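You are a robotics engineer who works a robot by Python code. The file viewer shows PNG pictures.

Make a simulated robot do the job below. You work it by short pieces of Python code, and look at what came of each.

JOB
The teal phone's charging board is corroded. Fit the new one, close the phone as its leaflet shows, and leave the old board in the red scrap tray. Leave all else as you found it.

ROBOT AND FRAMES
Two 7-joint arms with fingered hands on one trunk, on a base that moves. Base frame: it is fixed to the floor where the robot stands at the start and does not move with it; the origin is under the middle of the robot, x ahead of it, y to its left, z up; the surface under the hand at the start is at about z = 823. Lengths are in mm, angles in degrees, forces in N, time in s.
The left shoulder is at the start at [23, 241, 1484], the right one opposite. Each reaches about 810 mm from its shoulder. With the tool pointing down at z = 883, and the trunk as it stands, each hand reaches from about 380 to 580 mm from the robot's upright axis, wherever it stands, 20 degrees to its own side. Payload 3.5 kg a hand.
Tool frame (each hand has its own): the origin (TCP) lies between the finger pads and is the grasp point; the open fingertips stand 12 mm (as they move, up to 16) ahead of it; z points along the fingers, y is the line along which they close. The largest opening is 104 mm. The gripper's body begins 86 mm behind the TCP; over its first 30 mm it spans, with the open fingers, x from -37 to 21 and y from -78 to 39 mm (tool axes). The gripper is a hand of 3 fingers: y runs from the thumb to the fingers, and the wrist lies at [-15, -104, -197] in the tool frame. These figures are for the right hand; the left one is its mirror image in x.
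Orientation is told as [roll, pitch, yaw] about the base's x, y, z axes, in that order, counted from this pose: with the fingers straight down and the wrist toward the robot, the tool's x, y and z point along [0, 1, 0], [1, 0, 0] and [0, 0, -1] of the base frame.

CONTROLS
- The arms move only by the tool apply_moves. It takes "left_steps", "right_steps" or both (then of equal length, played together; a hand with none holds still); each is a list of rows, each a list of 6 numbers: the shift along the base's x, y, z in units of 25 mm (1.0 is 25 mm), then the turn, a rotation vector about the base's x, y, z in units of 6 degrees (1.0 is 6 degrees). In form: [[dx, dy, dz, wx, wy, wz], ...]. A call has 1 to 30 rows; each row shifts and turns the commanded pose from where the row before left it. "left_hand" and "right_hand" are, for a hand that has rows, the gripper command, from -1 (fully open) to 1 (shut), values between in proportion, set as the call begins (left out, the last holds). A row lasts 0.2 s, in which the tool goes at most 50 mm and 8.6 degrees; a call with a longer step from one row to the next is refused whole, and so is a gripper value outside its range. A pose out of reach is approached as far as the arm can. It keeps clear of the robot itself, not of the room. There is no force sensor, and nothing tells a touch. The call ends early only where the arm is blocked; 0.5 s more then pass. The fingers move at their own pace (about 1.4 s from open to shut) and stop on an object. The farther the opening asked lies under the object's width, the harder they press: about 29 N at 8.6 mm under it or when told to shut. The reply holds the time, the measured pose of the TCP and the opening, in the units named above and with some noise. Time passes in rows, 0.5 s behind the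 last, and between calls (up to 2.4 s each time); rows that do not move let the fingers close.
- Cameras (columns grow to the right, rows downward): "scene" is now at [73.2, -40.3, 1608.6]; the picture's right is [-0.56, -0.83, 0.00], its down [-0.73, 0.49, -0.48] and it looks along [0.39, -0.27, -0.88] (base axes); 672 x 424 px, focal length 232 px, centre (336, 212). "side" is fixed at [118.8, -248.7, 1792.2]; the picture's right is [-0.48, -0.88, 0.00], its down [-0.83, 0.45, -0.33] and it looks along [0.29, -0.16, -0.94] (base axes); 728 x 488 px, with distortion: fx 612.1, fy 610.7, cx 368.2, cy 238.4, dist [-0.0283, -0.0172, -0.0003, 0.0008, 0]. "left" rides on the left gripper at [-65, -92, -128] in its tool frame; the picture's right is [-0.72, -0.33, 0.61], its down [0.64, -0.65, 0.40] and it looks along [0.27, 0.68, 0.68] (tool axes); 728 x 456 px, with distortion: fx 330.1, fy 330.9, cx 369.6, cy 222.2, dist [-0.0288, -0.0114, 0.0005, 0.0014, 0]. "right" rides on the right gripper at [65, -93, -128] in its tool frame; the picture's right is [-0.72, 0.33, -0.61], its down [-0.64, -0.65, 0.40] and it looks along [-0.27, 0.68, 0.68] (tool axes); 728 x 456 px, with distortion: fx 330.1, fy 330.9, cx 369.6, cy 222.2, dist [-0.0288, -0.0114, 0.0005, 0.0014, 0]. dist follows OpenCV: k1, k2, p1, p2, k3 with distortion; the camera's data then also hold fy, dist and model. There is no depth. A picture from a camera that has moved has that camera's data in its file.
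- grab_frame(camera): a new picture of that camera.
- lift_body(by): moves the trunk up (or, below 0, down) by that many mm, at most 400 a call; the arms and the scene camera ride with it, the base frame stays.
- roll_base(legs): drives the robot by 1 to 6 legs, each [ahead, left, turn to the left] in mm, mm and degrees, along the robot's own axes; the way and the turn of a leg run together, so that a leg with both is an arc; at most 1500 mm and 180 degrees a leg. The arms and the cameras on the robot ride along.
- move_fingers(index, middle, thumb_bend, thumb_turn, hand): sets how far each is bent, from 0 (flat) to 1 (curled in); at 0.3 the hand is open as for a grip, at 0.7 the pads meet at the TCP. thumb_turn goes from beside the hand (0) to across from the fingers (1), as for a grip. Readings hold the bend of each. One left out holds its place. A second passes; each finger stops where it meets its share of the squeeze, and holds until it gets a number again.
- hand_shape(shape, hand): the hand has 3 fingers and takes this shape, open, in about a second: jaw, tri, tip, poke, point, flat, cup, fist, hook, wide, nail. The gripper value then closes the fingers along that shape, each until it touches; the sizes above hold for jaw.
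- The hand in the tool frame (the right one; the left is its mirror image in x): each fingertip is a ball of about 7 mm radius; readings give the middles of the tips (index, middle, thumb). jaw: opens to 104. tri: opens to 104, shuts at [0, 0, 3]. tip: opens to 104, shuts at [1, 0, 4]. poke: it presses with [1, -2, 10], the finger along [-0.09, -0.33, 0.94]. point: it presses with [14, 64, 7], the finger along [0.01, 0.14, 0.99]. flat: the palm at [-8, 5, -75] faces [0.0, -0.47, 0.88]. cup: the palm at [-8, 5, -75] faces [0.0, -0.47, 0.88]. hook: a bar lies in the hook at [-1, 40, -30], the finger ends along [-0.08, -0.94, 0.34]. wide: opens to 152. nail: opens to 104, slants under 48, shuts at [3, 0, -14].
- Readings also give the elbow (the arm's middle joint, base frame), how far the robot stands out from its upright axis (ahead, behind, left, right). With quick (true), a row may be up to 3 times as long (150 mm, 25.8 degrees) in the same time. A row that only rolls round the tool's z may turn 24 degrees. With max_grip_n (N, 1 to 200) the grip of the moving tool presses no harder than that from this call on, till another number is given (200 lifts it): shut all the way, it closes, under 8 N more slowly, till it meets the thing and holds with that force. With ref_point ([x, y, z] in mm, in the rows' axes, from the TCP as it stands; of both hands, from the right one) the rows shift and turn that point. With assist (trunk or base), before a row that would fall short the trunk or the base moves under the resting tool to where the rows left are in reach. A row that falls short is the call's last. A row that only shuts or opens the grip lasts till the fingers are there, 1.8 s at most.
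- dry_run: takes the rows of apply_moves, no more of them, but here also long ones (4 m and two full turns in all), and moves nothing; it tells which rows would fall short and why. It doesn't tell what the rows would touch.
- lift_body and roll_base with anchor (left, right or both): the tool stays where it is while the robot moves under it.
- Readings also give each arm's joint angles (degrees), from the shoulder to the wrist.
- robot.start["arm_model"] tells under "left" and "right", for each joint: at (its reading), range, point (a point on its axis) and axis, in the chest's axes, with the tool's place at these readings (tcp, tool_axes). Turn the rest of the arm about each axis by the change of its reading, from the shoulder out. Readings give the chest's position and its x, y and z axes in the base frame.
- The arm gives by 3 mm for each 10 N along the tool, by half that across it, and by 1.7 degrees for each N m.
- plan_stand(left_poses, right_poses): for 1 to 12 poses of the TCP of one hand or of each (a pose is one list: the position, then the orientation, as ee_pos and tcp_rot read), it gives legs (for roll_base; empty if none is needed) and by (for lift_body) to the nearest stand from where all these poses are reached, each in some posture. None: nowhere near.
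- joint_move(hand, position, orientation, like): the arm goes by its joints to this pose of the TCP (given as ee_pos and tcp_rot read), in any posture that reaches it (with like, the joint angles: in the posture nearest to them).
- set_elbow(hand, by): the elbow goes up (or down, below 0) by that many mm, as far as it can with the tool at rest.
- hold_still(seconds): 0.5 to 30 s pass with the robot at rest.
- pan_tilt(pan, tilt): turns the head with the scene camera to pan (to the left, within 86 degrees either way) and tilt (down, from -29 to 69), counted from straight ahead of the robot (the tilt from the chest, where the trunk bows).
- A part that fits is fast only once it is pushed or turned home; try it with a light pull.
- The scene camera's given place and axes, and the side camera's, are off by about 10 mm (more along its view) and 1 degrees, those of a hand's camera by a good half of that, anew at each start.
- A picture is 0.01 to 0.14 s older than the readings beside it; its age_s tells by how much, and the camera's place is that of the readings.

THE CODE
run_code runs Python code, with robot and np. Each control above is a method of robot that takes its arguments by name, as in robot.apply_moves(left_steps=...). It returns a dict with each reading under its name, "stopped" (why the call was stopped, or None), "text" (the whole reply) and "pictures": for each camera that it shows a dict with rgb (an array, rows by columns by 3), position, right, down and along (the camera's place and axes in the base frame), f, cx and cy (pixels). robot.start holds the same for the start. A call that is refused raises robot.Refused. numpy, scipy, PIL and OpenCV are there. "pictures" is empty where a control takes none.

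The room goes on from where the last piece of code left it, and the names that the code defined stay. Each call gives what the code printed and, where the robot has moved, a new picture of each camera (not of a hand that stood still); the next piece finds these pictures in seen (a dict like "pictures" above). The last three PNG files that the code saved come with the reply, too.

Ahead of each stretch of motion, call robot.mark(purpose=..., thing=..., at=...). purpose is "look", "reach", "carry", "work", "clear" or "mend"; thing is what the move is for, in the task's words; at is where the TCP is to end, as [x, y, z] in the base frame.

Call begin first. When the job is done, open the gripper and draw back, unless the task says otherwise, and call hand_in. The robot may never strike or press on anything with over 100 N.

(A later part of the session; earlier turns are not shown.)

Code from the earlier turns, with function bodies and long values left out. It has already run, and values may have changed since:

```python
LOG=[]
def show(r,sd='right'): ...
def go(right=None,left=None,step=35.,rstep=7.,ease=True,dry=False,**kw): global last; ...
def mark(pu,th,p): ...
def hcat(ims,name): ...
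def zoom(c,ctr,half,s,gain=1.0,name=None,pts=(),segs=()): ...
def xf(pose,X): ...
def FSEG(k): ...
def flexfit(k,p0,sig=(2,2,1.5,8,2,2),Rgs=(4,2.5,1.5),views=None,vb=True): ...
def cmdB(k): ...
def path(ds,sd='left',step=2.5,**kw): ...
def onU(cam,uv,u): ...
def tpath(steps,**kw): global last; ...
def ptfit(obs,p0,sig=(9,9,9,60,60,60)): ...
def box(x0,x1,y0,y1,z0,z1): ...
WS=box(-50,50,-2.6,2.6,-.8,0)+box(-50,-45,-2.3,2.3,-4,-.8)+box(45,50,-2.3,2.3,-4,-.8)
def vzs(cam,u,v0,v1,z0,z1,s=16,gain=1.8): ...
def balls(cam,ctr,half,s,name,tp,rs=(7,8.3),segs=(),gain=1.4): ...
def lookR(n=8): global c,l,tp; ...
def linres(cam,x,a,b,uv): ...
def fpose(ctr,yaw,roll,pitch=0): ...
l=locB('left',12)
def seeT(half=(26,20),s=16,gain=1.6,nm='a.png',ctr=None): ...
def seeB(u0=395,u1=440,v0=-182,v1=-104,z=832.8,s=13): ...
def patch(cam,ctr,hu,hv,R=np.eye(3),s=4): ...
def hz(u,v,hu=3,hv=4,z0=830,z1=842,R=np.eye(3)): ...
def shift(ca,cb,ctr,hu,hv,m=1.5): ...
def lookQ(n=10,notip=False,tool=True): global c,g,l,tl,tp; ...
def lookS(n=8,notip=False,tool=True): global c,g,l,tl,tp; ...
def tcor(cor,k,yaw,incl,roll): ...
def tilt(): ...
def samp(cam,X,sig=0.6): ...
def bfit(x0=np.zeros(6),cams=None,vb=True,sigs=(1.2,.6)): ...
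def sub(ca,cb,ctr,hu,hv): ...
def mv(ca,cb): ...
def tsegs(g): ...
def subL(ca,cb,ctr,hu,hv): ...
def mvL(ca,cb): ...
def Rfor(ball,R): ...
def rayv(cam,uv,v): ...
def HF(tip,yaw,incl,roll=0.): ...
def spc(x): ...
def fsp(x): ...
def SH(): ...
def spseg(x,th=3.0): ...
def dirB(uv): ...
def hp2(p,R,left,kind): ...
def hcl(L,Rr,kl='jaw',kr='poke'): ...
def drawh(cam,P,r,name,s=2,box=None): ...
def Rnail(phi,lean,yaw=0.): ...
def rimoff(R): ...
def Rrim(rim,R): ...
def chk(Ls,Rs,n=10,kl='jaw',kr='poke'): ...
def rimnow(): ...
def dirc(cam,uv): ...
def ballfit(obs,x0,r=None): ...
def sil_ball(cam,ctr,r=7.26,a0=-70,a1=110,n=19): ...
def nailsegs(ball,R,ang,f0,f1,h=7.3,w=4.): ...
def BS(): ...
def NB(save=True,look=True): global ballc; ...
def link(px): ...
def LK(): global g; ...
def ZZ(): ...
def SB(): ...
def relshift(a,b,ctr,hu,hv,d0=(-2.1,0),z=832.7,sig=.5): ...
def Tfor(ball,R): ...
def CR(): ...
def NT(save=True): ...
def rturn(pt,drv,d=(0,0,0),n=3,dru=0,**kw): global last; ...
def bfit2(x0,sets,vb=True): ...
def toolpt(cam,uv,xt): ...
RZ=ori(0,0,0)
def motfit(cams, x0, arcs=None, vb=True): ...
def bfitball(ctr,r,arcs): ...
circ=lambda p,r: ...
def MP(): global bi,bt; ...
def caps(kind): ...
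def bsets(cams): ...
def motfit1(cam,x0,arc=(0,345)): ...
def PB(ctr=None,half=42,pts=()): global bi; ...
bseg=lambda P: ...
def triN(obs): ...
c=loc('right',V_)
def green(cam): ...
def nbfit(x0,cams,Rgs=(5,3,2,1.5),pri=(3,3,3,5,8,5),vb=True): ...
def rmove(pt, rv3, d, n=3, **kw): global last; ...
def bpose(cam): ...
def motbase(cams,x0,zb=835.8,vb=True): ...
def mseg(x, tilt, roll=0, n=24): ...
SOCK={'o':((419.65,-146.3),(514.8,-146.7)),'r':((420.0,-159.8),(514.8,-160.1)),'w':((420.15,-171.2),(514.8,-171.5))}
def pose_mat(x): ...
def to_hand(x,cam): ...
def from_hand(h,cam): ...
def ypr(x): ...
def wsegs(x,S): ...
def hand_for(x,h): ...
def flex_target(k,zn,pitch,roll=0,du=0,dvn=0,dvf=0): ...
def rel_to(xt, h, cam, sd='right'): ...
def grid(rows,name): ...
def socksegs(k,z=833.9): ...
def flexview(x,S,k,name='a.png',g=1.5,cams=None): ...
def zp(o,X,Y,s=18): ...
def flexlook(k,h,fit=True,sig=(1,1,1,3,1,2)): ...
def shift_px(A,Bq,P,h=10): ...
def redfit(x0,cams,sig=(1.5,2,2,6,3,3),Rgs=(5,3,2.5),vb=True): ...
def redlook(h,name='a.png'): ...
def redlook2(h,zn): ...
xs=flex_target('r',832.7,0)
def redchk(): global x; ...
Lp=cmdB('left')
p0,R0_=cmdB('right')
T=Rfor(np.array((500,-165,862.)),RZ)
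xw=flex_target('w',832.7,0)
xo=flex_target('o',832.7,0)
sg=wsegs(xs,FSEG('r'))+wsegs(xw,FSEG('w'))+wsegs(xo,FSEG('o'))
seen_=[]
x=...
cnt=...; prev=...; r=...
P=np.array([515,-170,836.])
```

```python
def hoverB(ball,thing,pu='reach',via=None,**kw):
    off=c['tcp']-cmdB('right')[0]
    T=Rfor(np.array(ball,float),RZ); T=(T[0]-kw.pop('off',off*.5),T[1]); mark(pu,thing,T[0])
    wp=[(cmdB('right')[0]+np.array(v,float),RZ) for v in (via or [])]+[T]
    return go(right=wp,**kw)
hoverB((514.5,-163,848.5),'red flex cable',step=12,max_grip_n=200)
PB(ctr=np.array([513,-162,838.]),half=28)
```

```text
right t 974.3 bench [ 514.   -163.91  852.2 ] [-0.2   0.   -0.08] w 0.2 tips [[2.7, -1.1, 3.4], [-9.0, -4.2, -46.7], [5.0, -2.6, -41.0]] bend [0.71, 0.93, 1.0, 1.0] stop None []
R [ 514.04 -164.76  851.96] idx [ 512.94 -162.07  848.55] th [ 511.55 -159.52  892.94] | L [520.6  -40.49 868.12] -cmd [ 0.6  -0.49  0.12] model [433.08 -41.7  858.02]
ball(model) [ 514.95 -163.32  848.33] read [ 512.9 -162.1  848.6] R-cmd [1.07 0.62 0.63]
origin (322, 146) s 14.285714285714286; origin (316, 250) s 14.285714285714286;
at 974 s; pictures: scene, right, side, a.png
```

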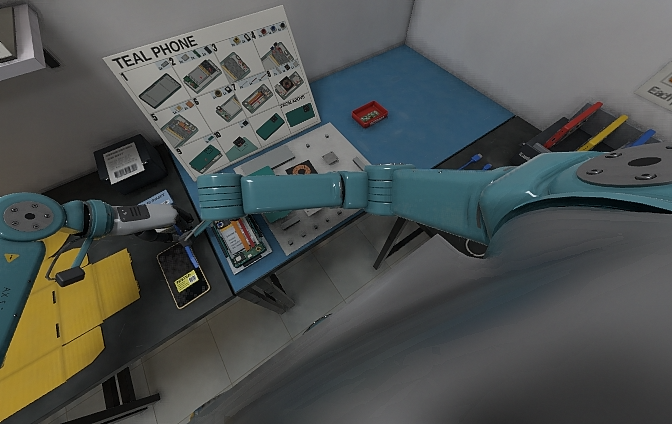

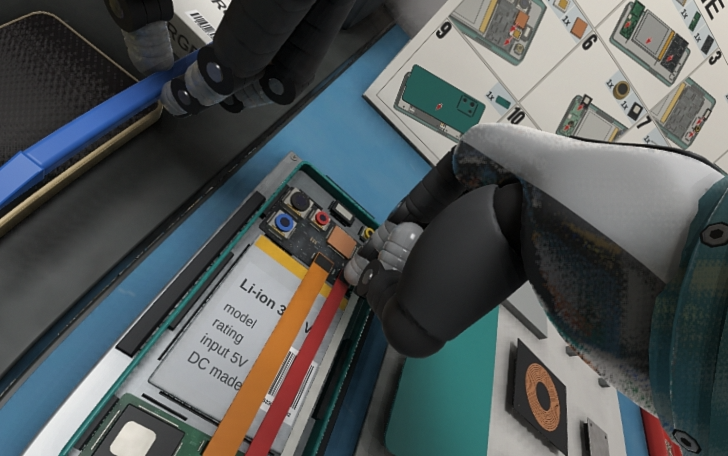

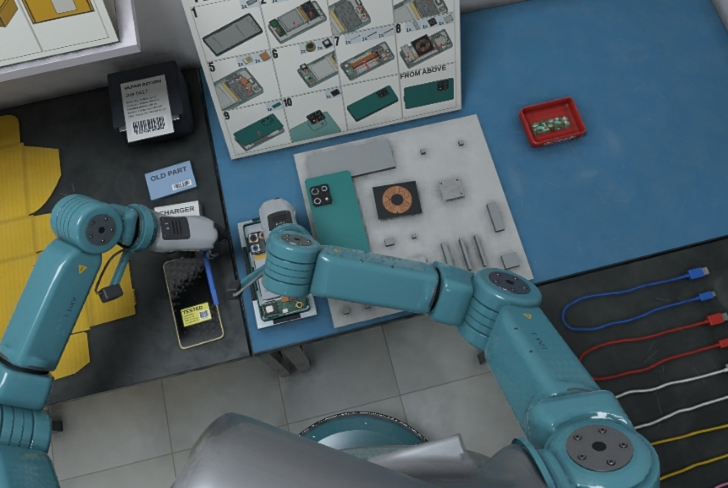

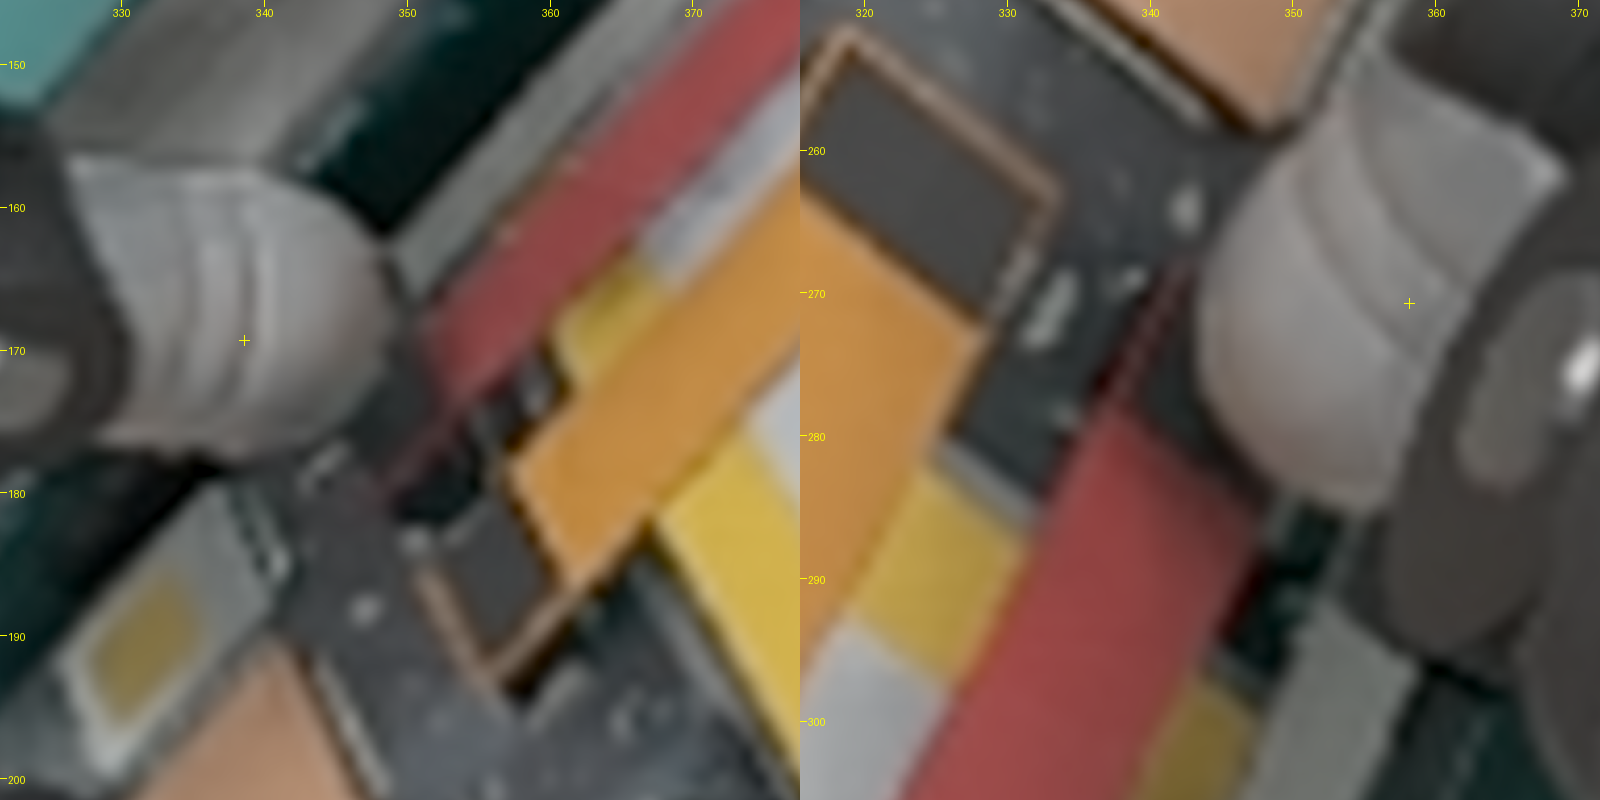

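```python
mark('work','red flex cable',c['tcp']+[.5,2.2,-4.6])
path([(0.2,0,-3),(0.3,0,-1.5),(0,2.2,-.2)],sd='right',step=1.)
PB(ctr=np.array([513,-162,838.]),half=28)
x=flexfit('r',xs,sig=(1,1,1,3,1,2),Rgs=(2,1.5,1.2)); print(ypr(x),xf(x,[(-47.4,0,-4),(47.4,0,-4)]).round(2).tolist())
P=np.array([505,-162,836.])
hcat([zoom(l,P,(30,24),15,gain=1.7,segs=sg),zoom(c,P,(30,24),15,gain=1.7,segs=sg)],'b.png')
```

```text
right t 976.2 bench [ 514.24 -161.67  845.4 ] [-0.2   0.   -0.08] w 0.2 tips [[1.7, 0.2, 4.2], [-9.0, -4.2, -46.7], [5.0, -2.6, -41.0]] bend [0.71, 0.93, 1.0, 1.0] stop None []
R [ 514.79 -162.55  847.78] idx [ 514.99 -160.86  843.57] th [ 512.24 -157.4   888.76] | L [520.57 -40.43 868.23] -cmd [ 0.57 -0.43  0.23] model [433.05 -41.65 858.13]
ball(model) [ 515.7  -161.1   844.15] read [ 515.  -160.9  843.6] R-cmd [1.32 0.64 1.14]
origin (322, 146) s 14.285714285714286; origin (323, 251) s 14.285714285714286; pose [ 467.15 -160.65  837.3   -10.65    0.31   -0.86] n [45, 67] med 0.13 sd [0.14 0.05 0.07 0.65 0.14 0.09]
[ -0.88   0.23 -10.65] [[419.73, -160.66, 833.55], [514.51, -162.12, 833.18]]
origin (329, 144) s 15; origin (314, 268) s 15;
at 976 s; pictures: scene, right, side, a.png, b.png
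```

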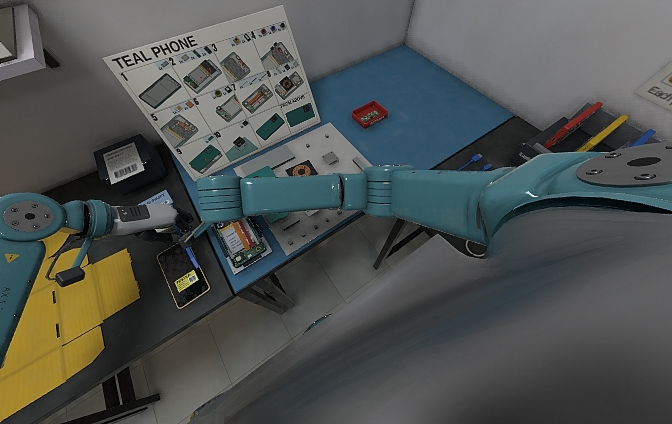

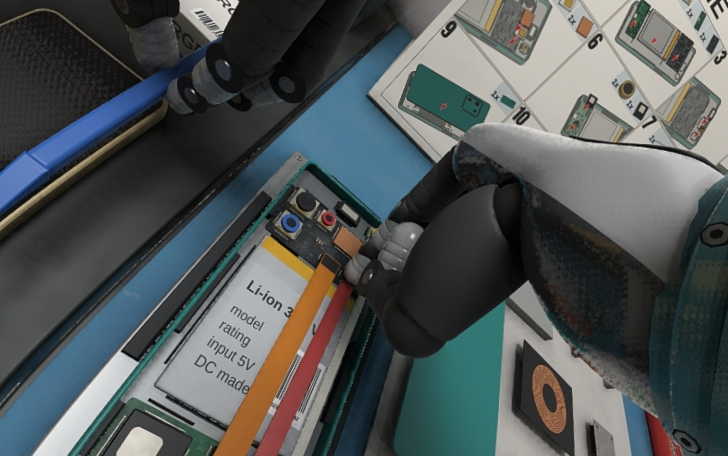

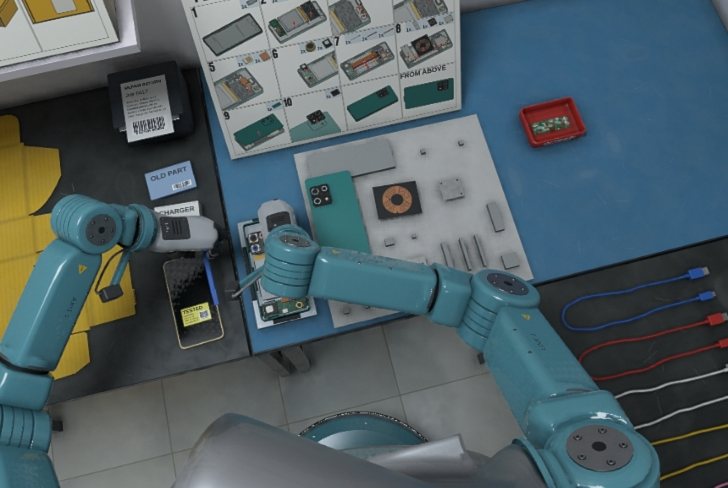

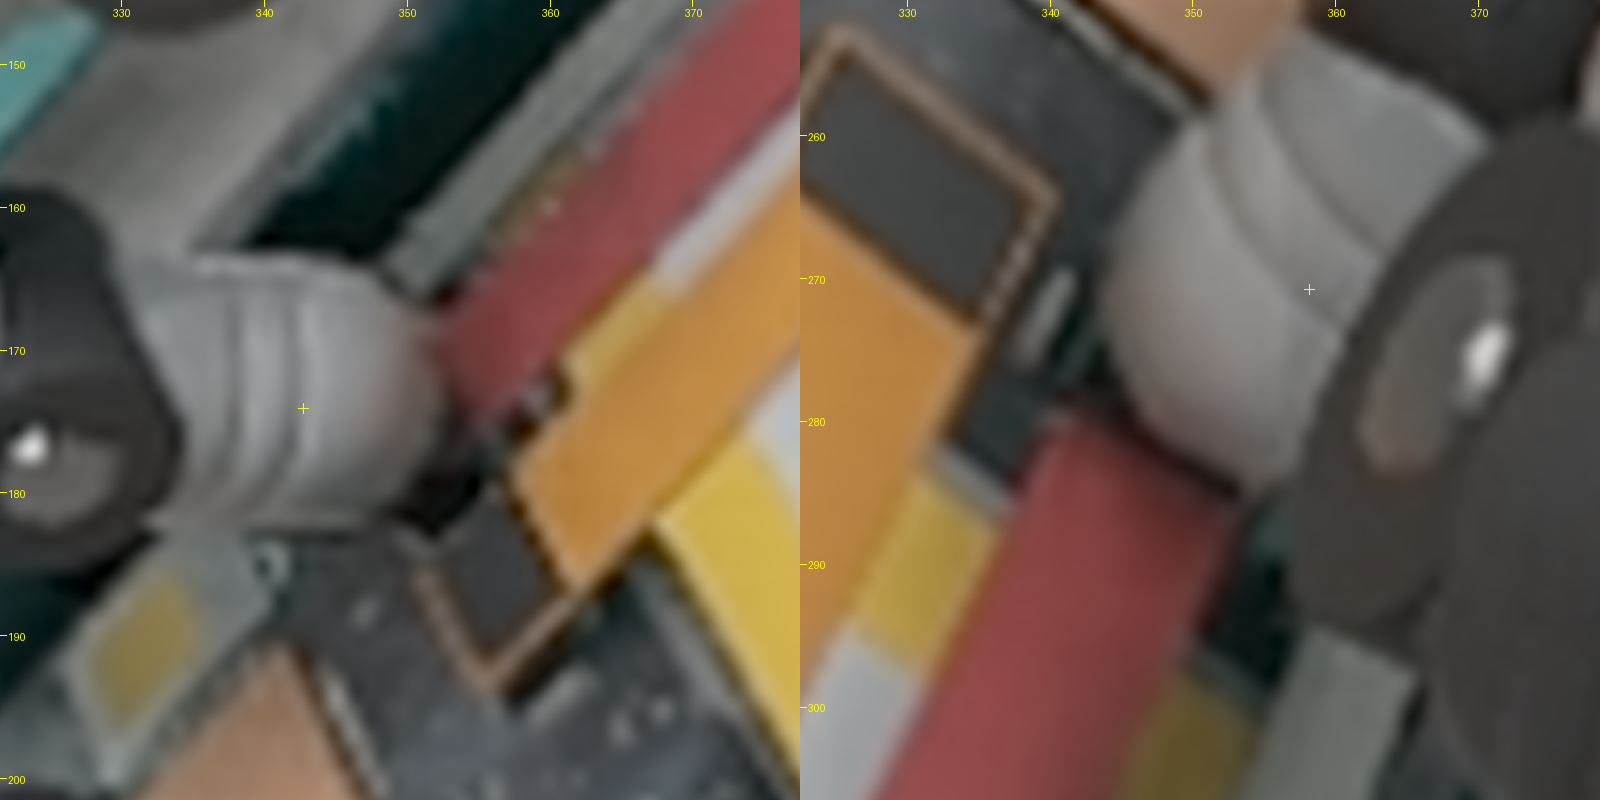

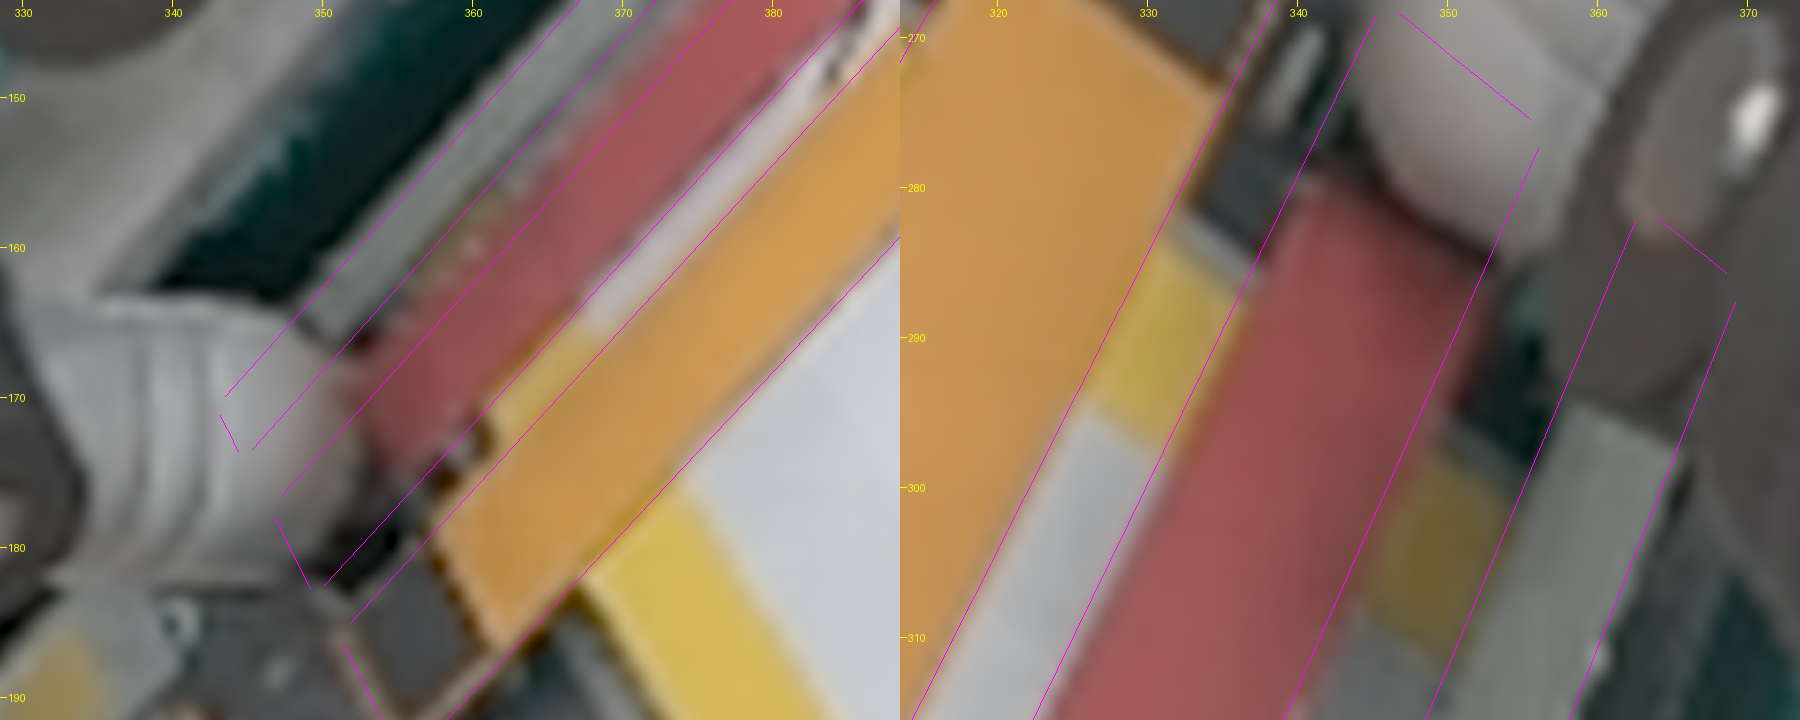

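```python
mark('mend','red flex cable',c['tcp']+[0,-3.5,0])
path([(-.5,0,2.5),(0,-6,0),(0,0,-2.4),(0,2.6,-.2)],sd='right',step=1.5)
def fchk(k,x0,P=None):
    x=flexfit(k,x0,sig=(1,1,1,6,1,2),Rgs=(2,1.5,1.2),vb=False); print(k,ypr(x),xf(x,[(-47.4,0,-4),(47.4,0,-4)]).round(2).tolist(),SOCK[k]); return x
PB(ctr=np.array([513,-162,838.]),half=28); fchk('r',xs); fchk('w',xw)
hcat([zoom(l,P,(30,24),15,gain=1.7,segs=sg),zoom(c,P,(30,24),15,gain=1.7,segs=sg)],'b.png')
```

```text
right t 978.7 bench [ 512.88 -164.72  846.3 ] [-0.2   0.1  -0.08] w 0.2 tips [[1.9, 1.1, 3.0], [-9.0, -4.2, -46.7], [5.0, -2.6, -41.0]] bend [0.71, 0.93, 1.0, 1.0] stop None []
R [ 513.69 -165.09  847.61] idx [ 514.79 -163.21  844.59] th [ 511.27 -159.9   888.59] | L [520.62 -40.41 868.1 ] -cmd [ 0.62 -0.41  0.1 ] model [433.1  -41.65 858.02]
ball(model) [ 514.59 -163.65  843.98] read [ 514.8 -163.2  844.6] R-cmd [0.72 1.49 1.07]
origin (322, 146) s 14.285714285714286; origin (321, 247) s 14.285714285714286; r [-1.71  0.76 -1.31] [[419.43, -158.01, 834.22], [514.18, -160.84, 832.96]] ((420.0, -160.55), (514.8, -160.85))
w [ 0.38 -0.44  3.43] [[420.02, -172.4, 833.04], [514.81, -171.78, 833.77]] ((420.15, -172.25), (514.8, -172.45))
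origin (329, 144) s 15; origin (311, 263) s 15;
at 979 s; pictures: scene, side, a.png, b.png
```

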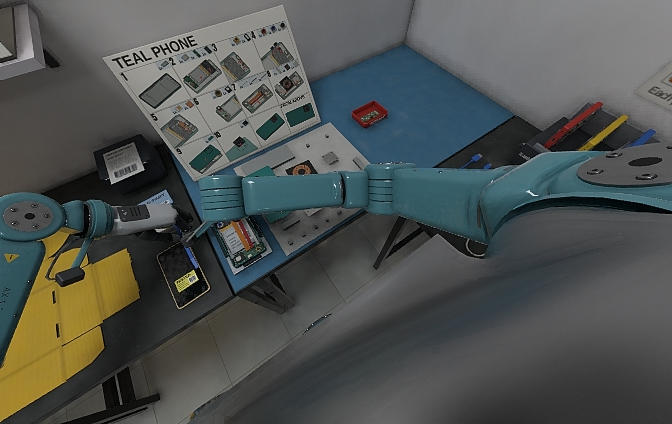

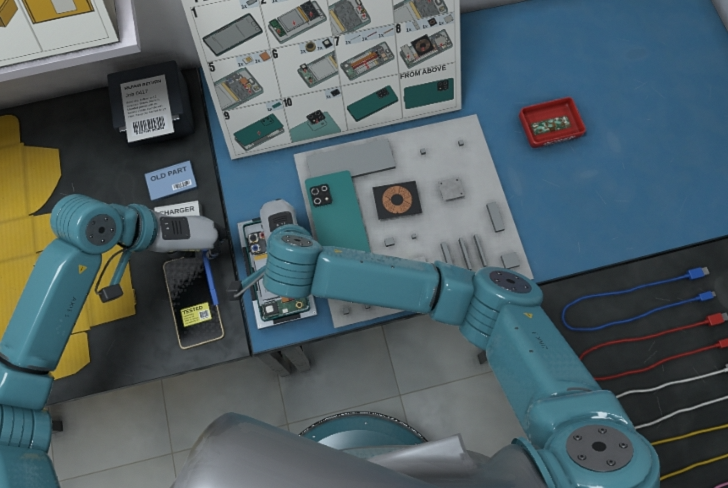

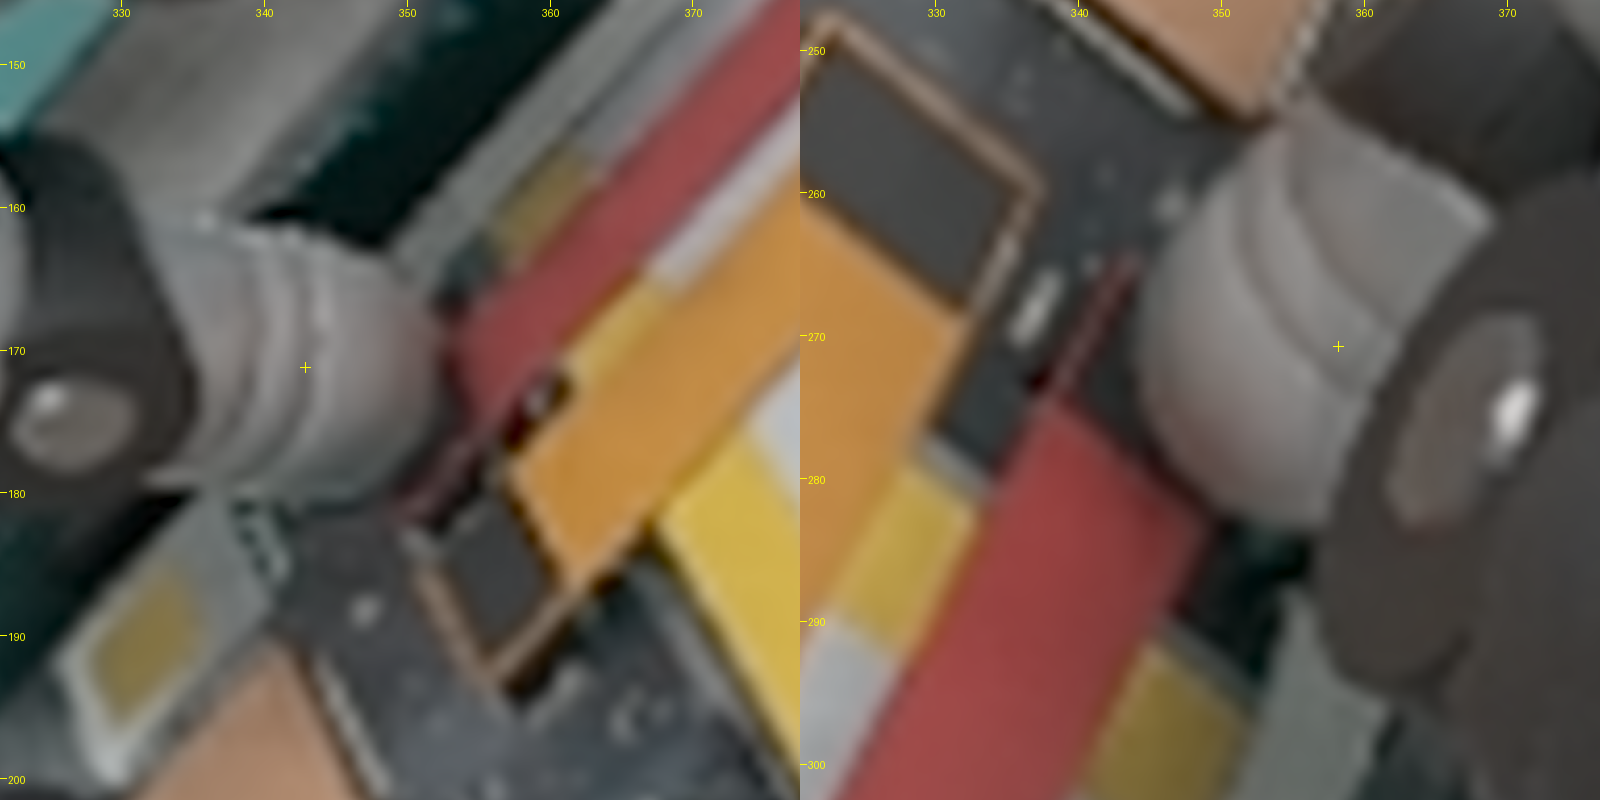

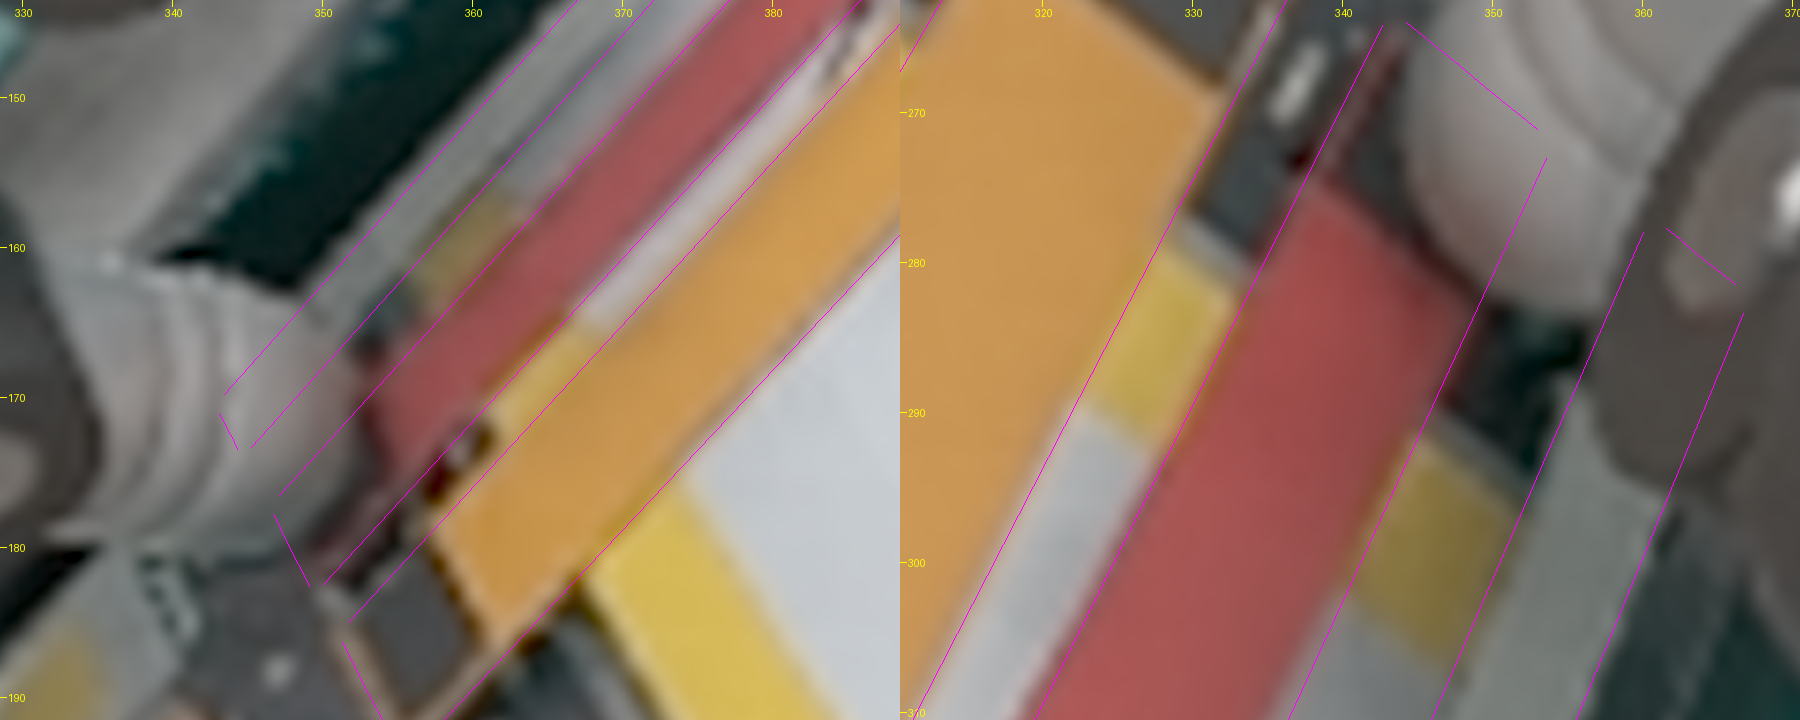

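```python
Pn=np.array([424,-160,836.])
grid([[zoom(l,Pn,(26,22),17,gain=1.5,segs=s_),zoom(c,Pn+[15,0,0],(40,34),11,gain=1.5,segs=s_)] for s_ in ((),sg)],'a.png')
```

```text
origin (410, 64) s 17; origin (236, 380) s 11; origin (410, 64) s 17; origin (236, 380) s 11;
at 979 s; pictures: a.png
```

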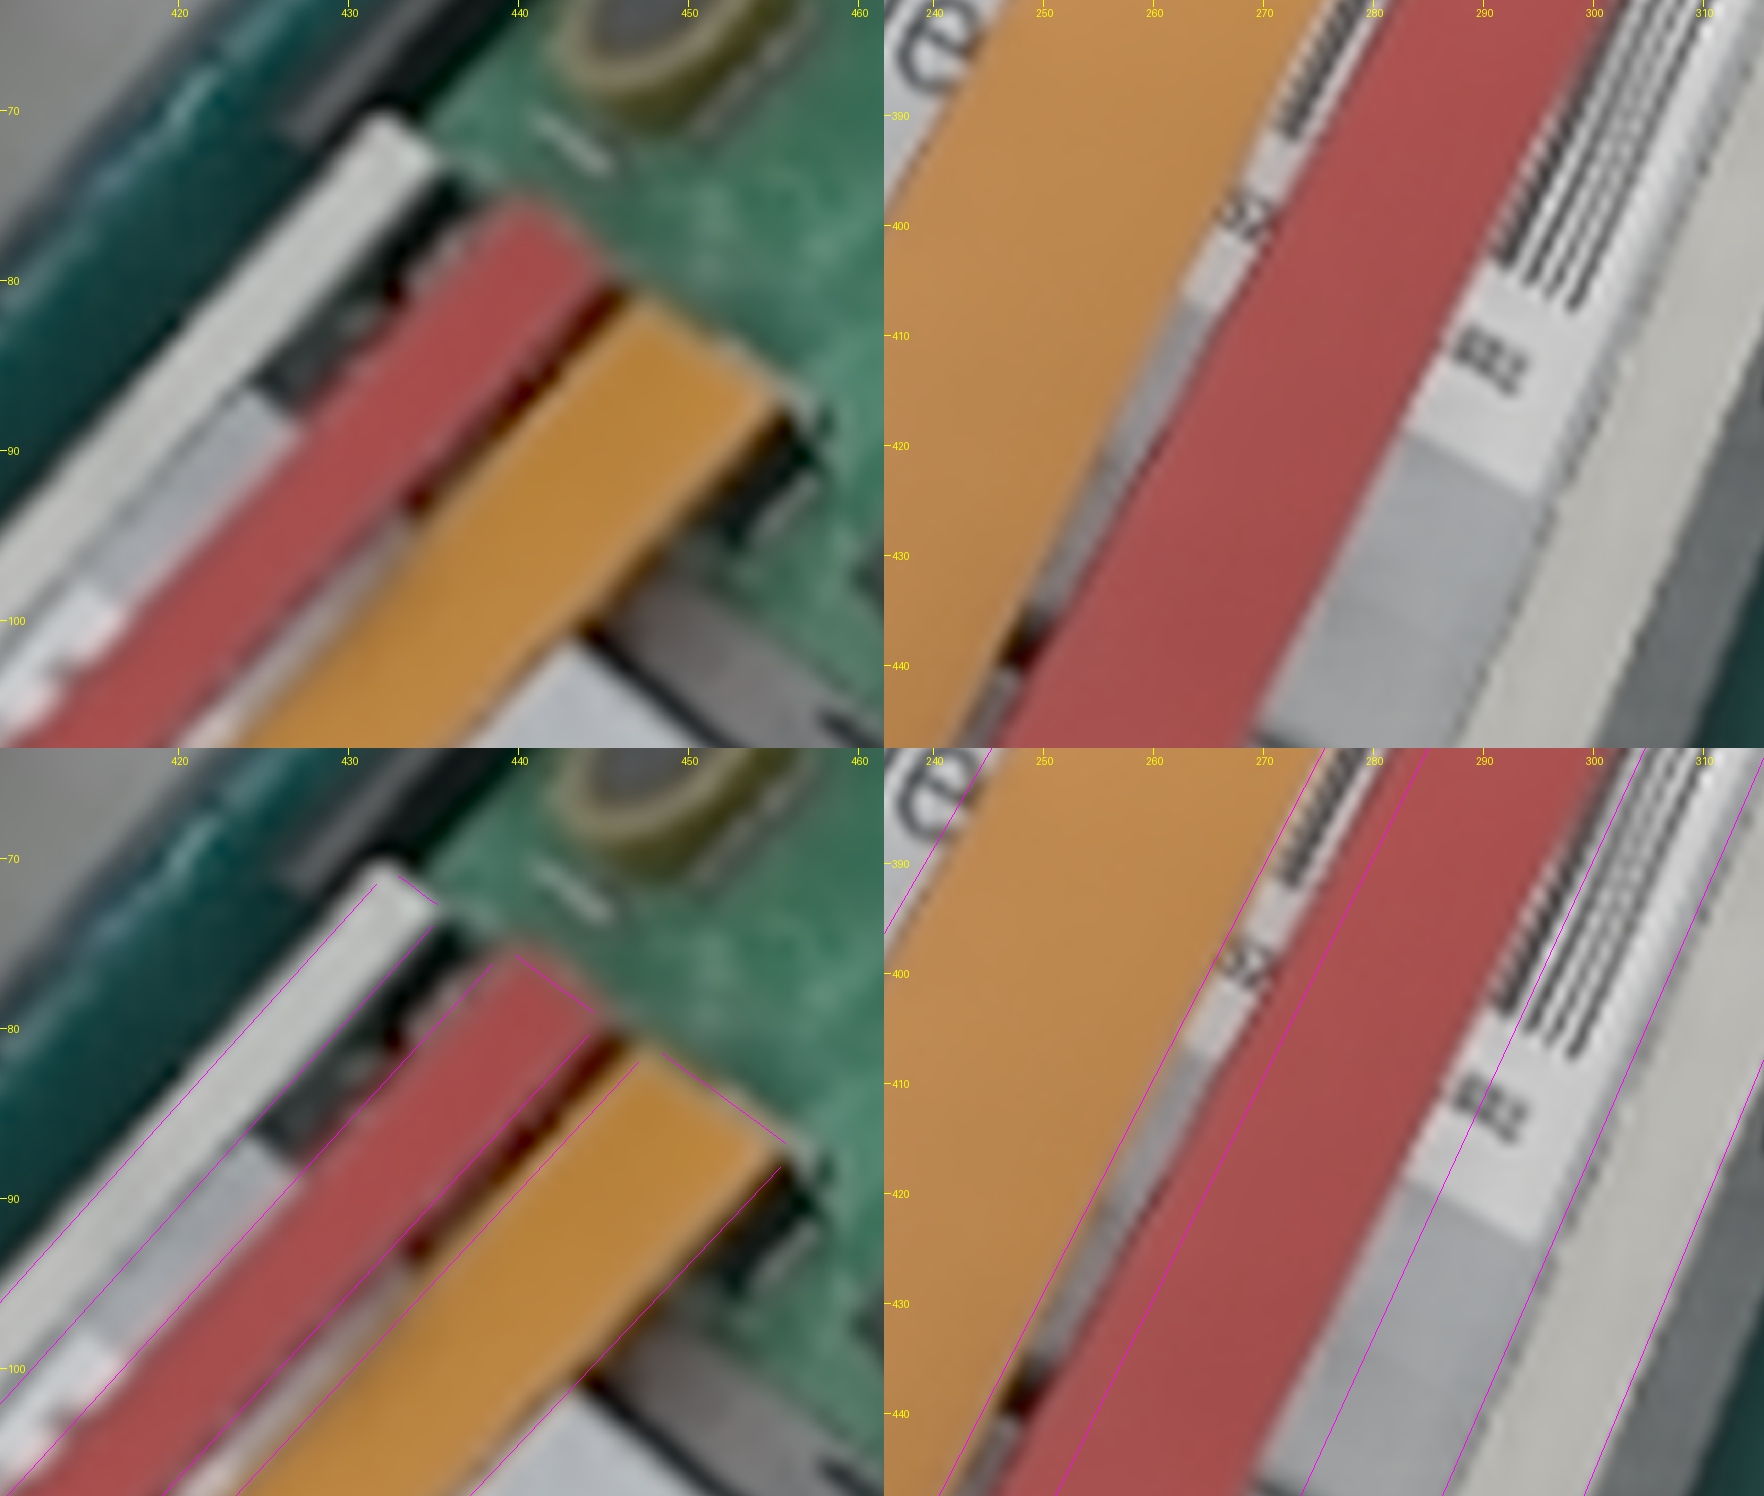

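```python
hoverB((424.5,-155.6,848.8),'red flex cable',pu='mend',via=[(0,0,3),(-6,0,7)],step=18)
PB(ctr=np.array([422,-160,838.]),half=30); XR=fchk('r',fpose([466.8,-159.4,837.5],-1.7,-1,.76)); fchk('w',xw); fchk('o',xo)
P=np.array([510,-162,836.])
hcat([zoom(l,P,(30,24),15,gain=1.7,segs=sg),zoom(c,P,(20,16),22.5,gain=1.7,segs=sg)],'b.png')
```

```text
right t 980.5 bench [ 423.39 -155.71  853.3 ] [-0.2  -0.1  -0.18] w 0.2 tips [[1.9, 1.1, 3.0], [-9.0, -4.2, -46.7], [5.0, -2.6, -41.0]] bend [0.71, 0.93, 1.0, 1.0] stop None []
R [ 423.37 -156.19  853.73] idx [ 424.48 -154.3   850.72] th [ 420.69 -151.08  894.71] | L [520.6  -40.52 868.18] -cmd [ 0.6  -0.52  0.18] model [433.08 -41.73 858.1 ]
ball(model) [ 424.29 -154.74  850.1 ] read [ 424.5 -154.3  850.7] R-cmd [0.14 1.62 1.84]
origin (406, 52) s 13.333333333333334; origin (321, 256) s 13.333333333333334; r [-2.64  1.45 -2.79] [[419.33, -157.5, 834.64], [514.0, -161.87, 832.24]] ((420.0, -160.55), (514.8, -160.85))
w [ 0.01 -0.05  2.48] [[419.98, -171.78, 833.6], [514.78, -171.77, 833.68]] ((420.15, -172.25), (514.8, -172.45))
o [ 0.17 -0.1  -1.86] [[419.91, -147.56, 832.75], [514.71, -147.28, 832.92]] ((419.75, -147.15), (514.7, -147.35))
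origin (325, 149) s 15; origin (372, 180) s 22.5;
at 981 s; pictures: scene, right, side, a.png, b.png
```

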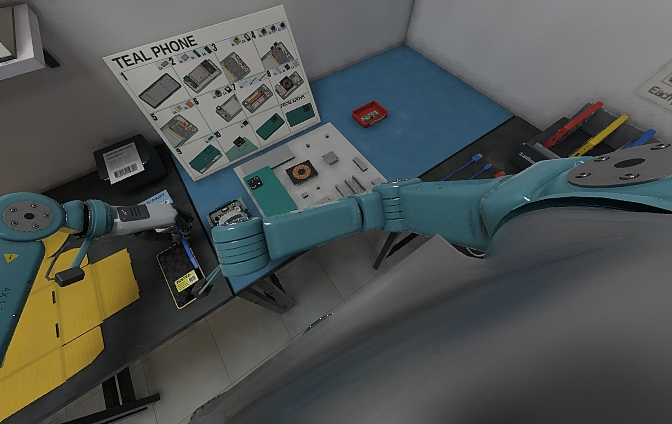

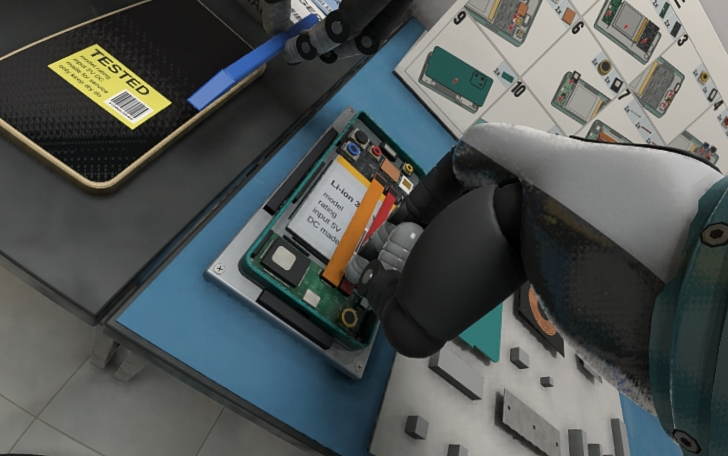

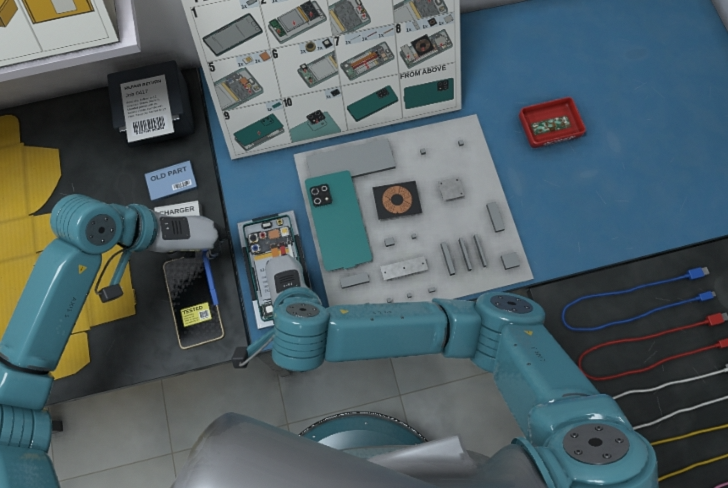

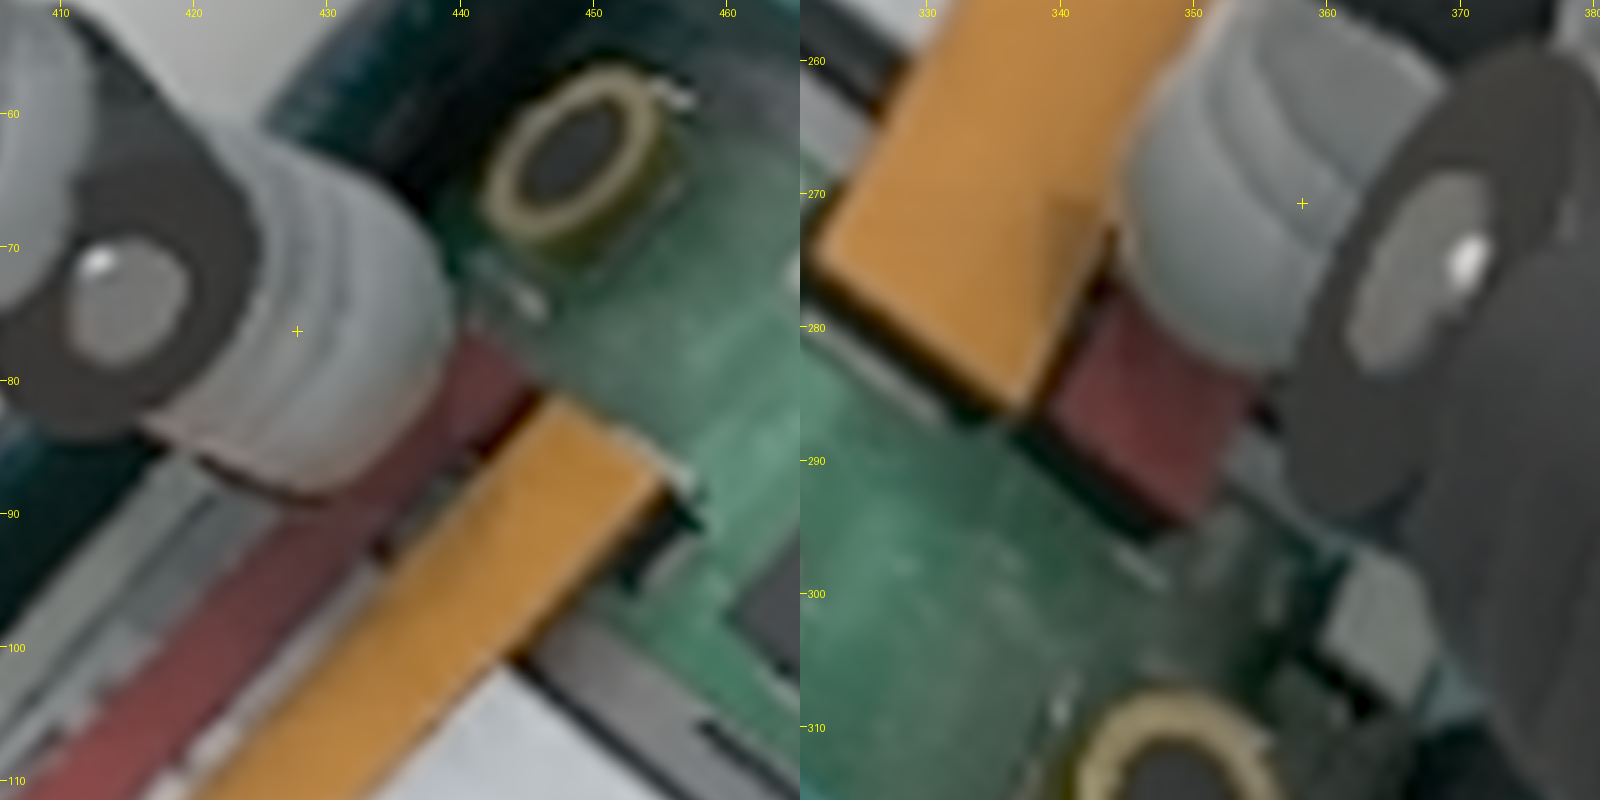

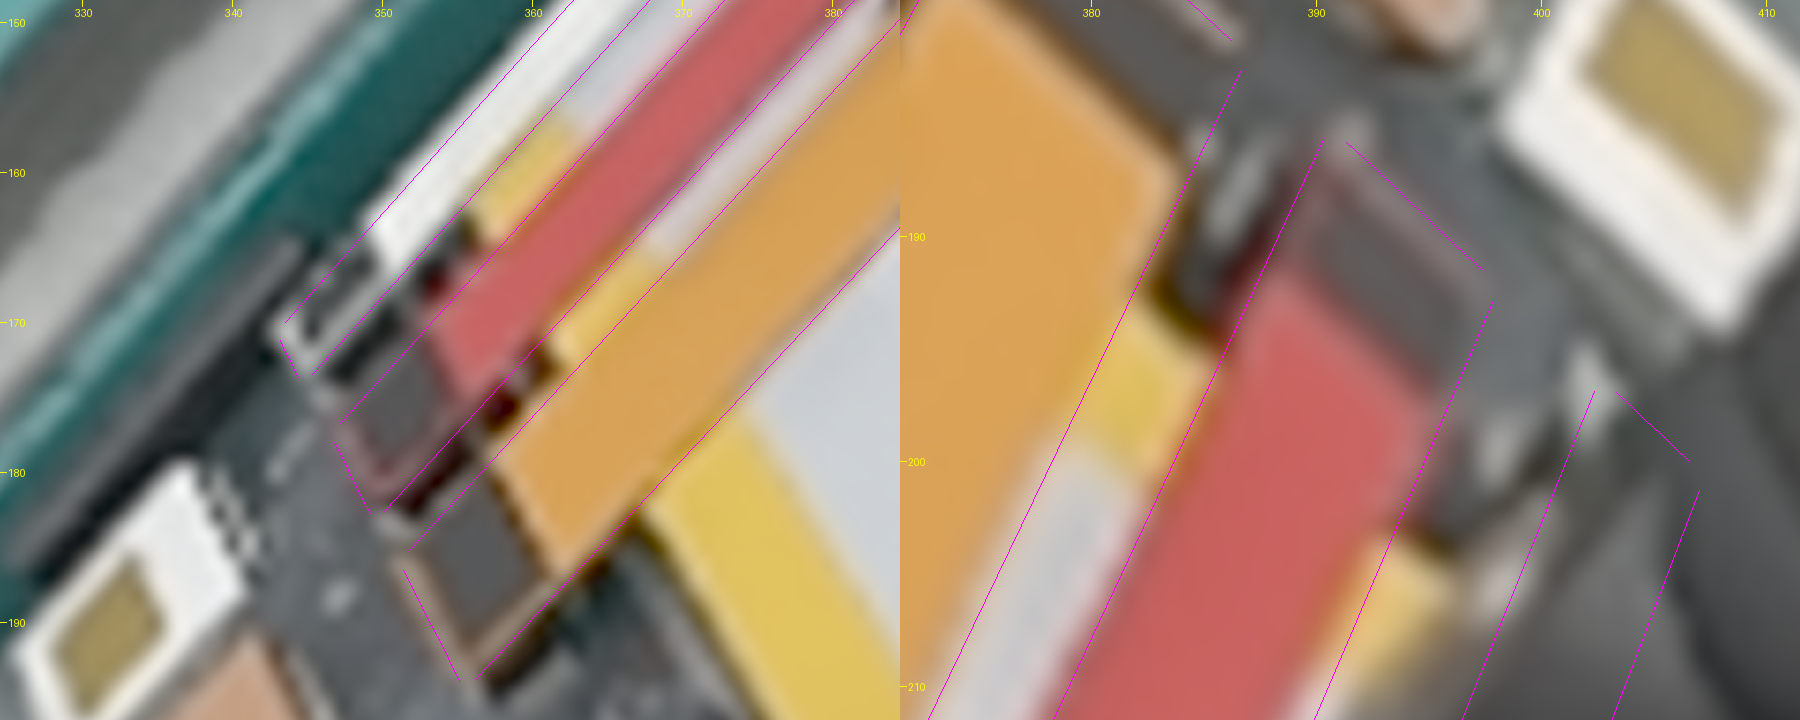

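```python
mark('mend','red flex cable',c['tcp']+[.7,-3.6,-6.4])
path([(0,-.3,-4.3),(.2,0,-1.7),(.5,-3.3,-.4)],sd='right',step=1.3)
PB(ctr=np.array([422,-160,838.]),half=30); fchk('r',xs); fchk('r',XR)
P=np.array([422,-160,836.])
hcat([zoom(l,P,(30,24),15,gain=1.7,segs=sg),zoom(c,P,(30,24),15,gain=1.7,segs=sg)],'b.png')
```

```text
right t 982.4 bench [ 425.34 -157.98  848.4 ] [ 0.1  -0.3   0.02] w 0.2 tips [[2.1, 0.6, 2.9], [-9.0, -4.2, -46.7], [5.0, -2.6, -41.0]] bend [0.71, 0.93, 1.0, 1.0] stop None []
R [ 424.72 -158.03  848.93] idx [ 425.34 -155.92  846.04] th [ 421.92 -153.14  889.93] | L [520.53 -40.49 867.67] -cmd [ 0.53 -0.49 -0.33] model [432.99 -41.68 857.71]
ball(model) [ 425.65 -156.56  845.32] read [ 425.3 -155.9  846. ] R-cmd [0.79 3.38 3.44]
origin (406, 52) s 13.333333333333334; origin (323, 254) s 13.333333333333334; r [-0.18 -0.03 -1.32] [[420.15, -159.46, 833.52], [514.95, -159.76, 833.56]] ((420.0, -160.55), (514.8, -160.85))
r [-2.94  1.91 -2.28] [[419.05, -157.4, 835.02], [513.67, -162.25, 831.87]] ((420.0, -160.55), (514.8, -160.85))
origin (407, 60) s 15; origin (321, 261) s 15;
at 982 s; pictures: scene, right, side, a.png, b.png
```

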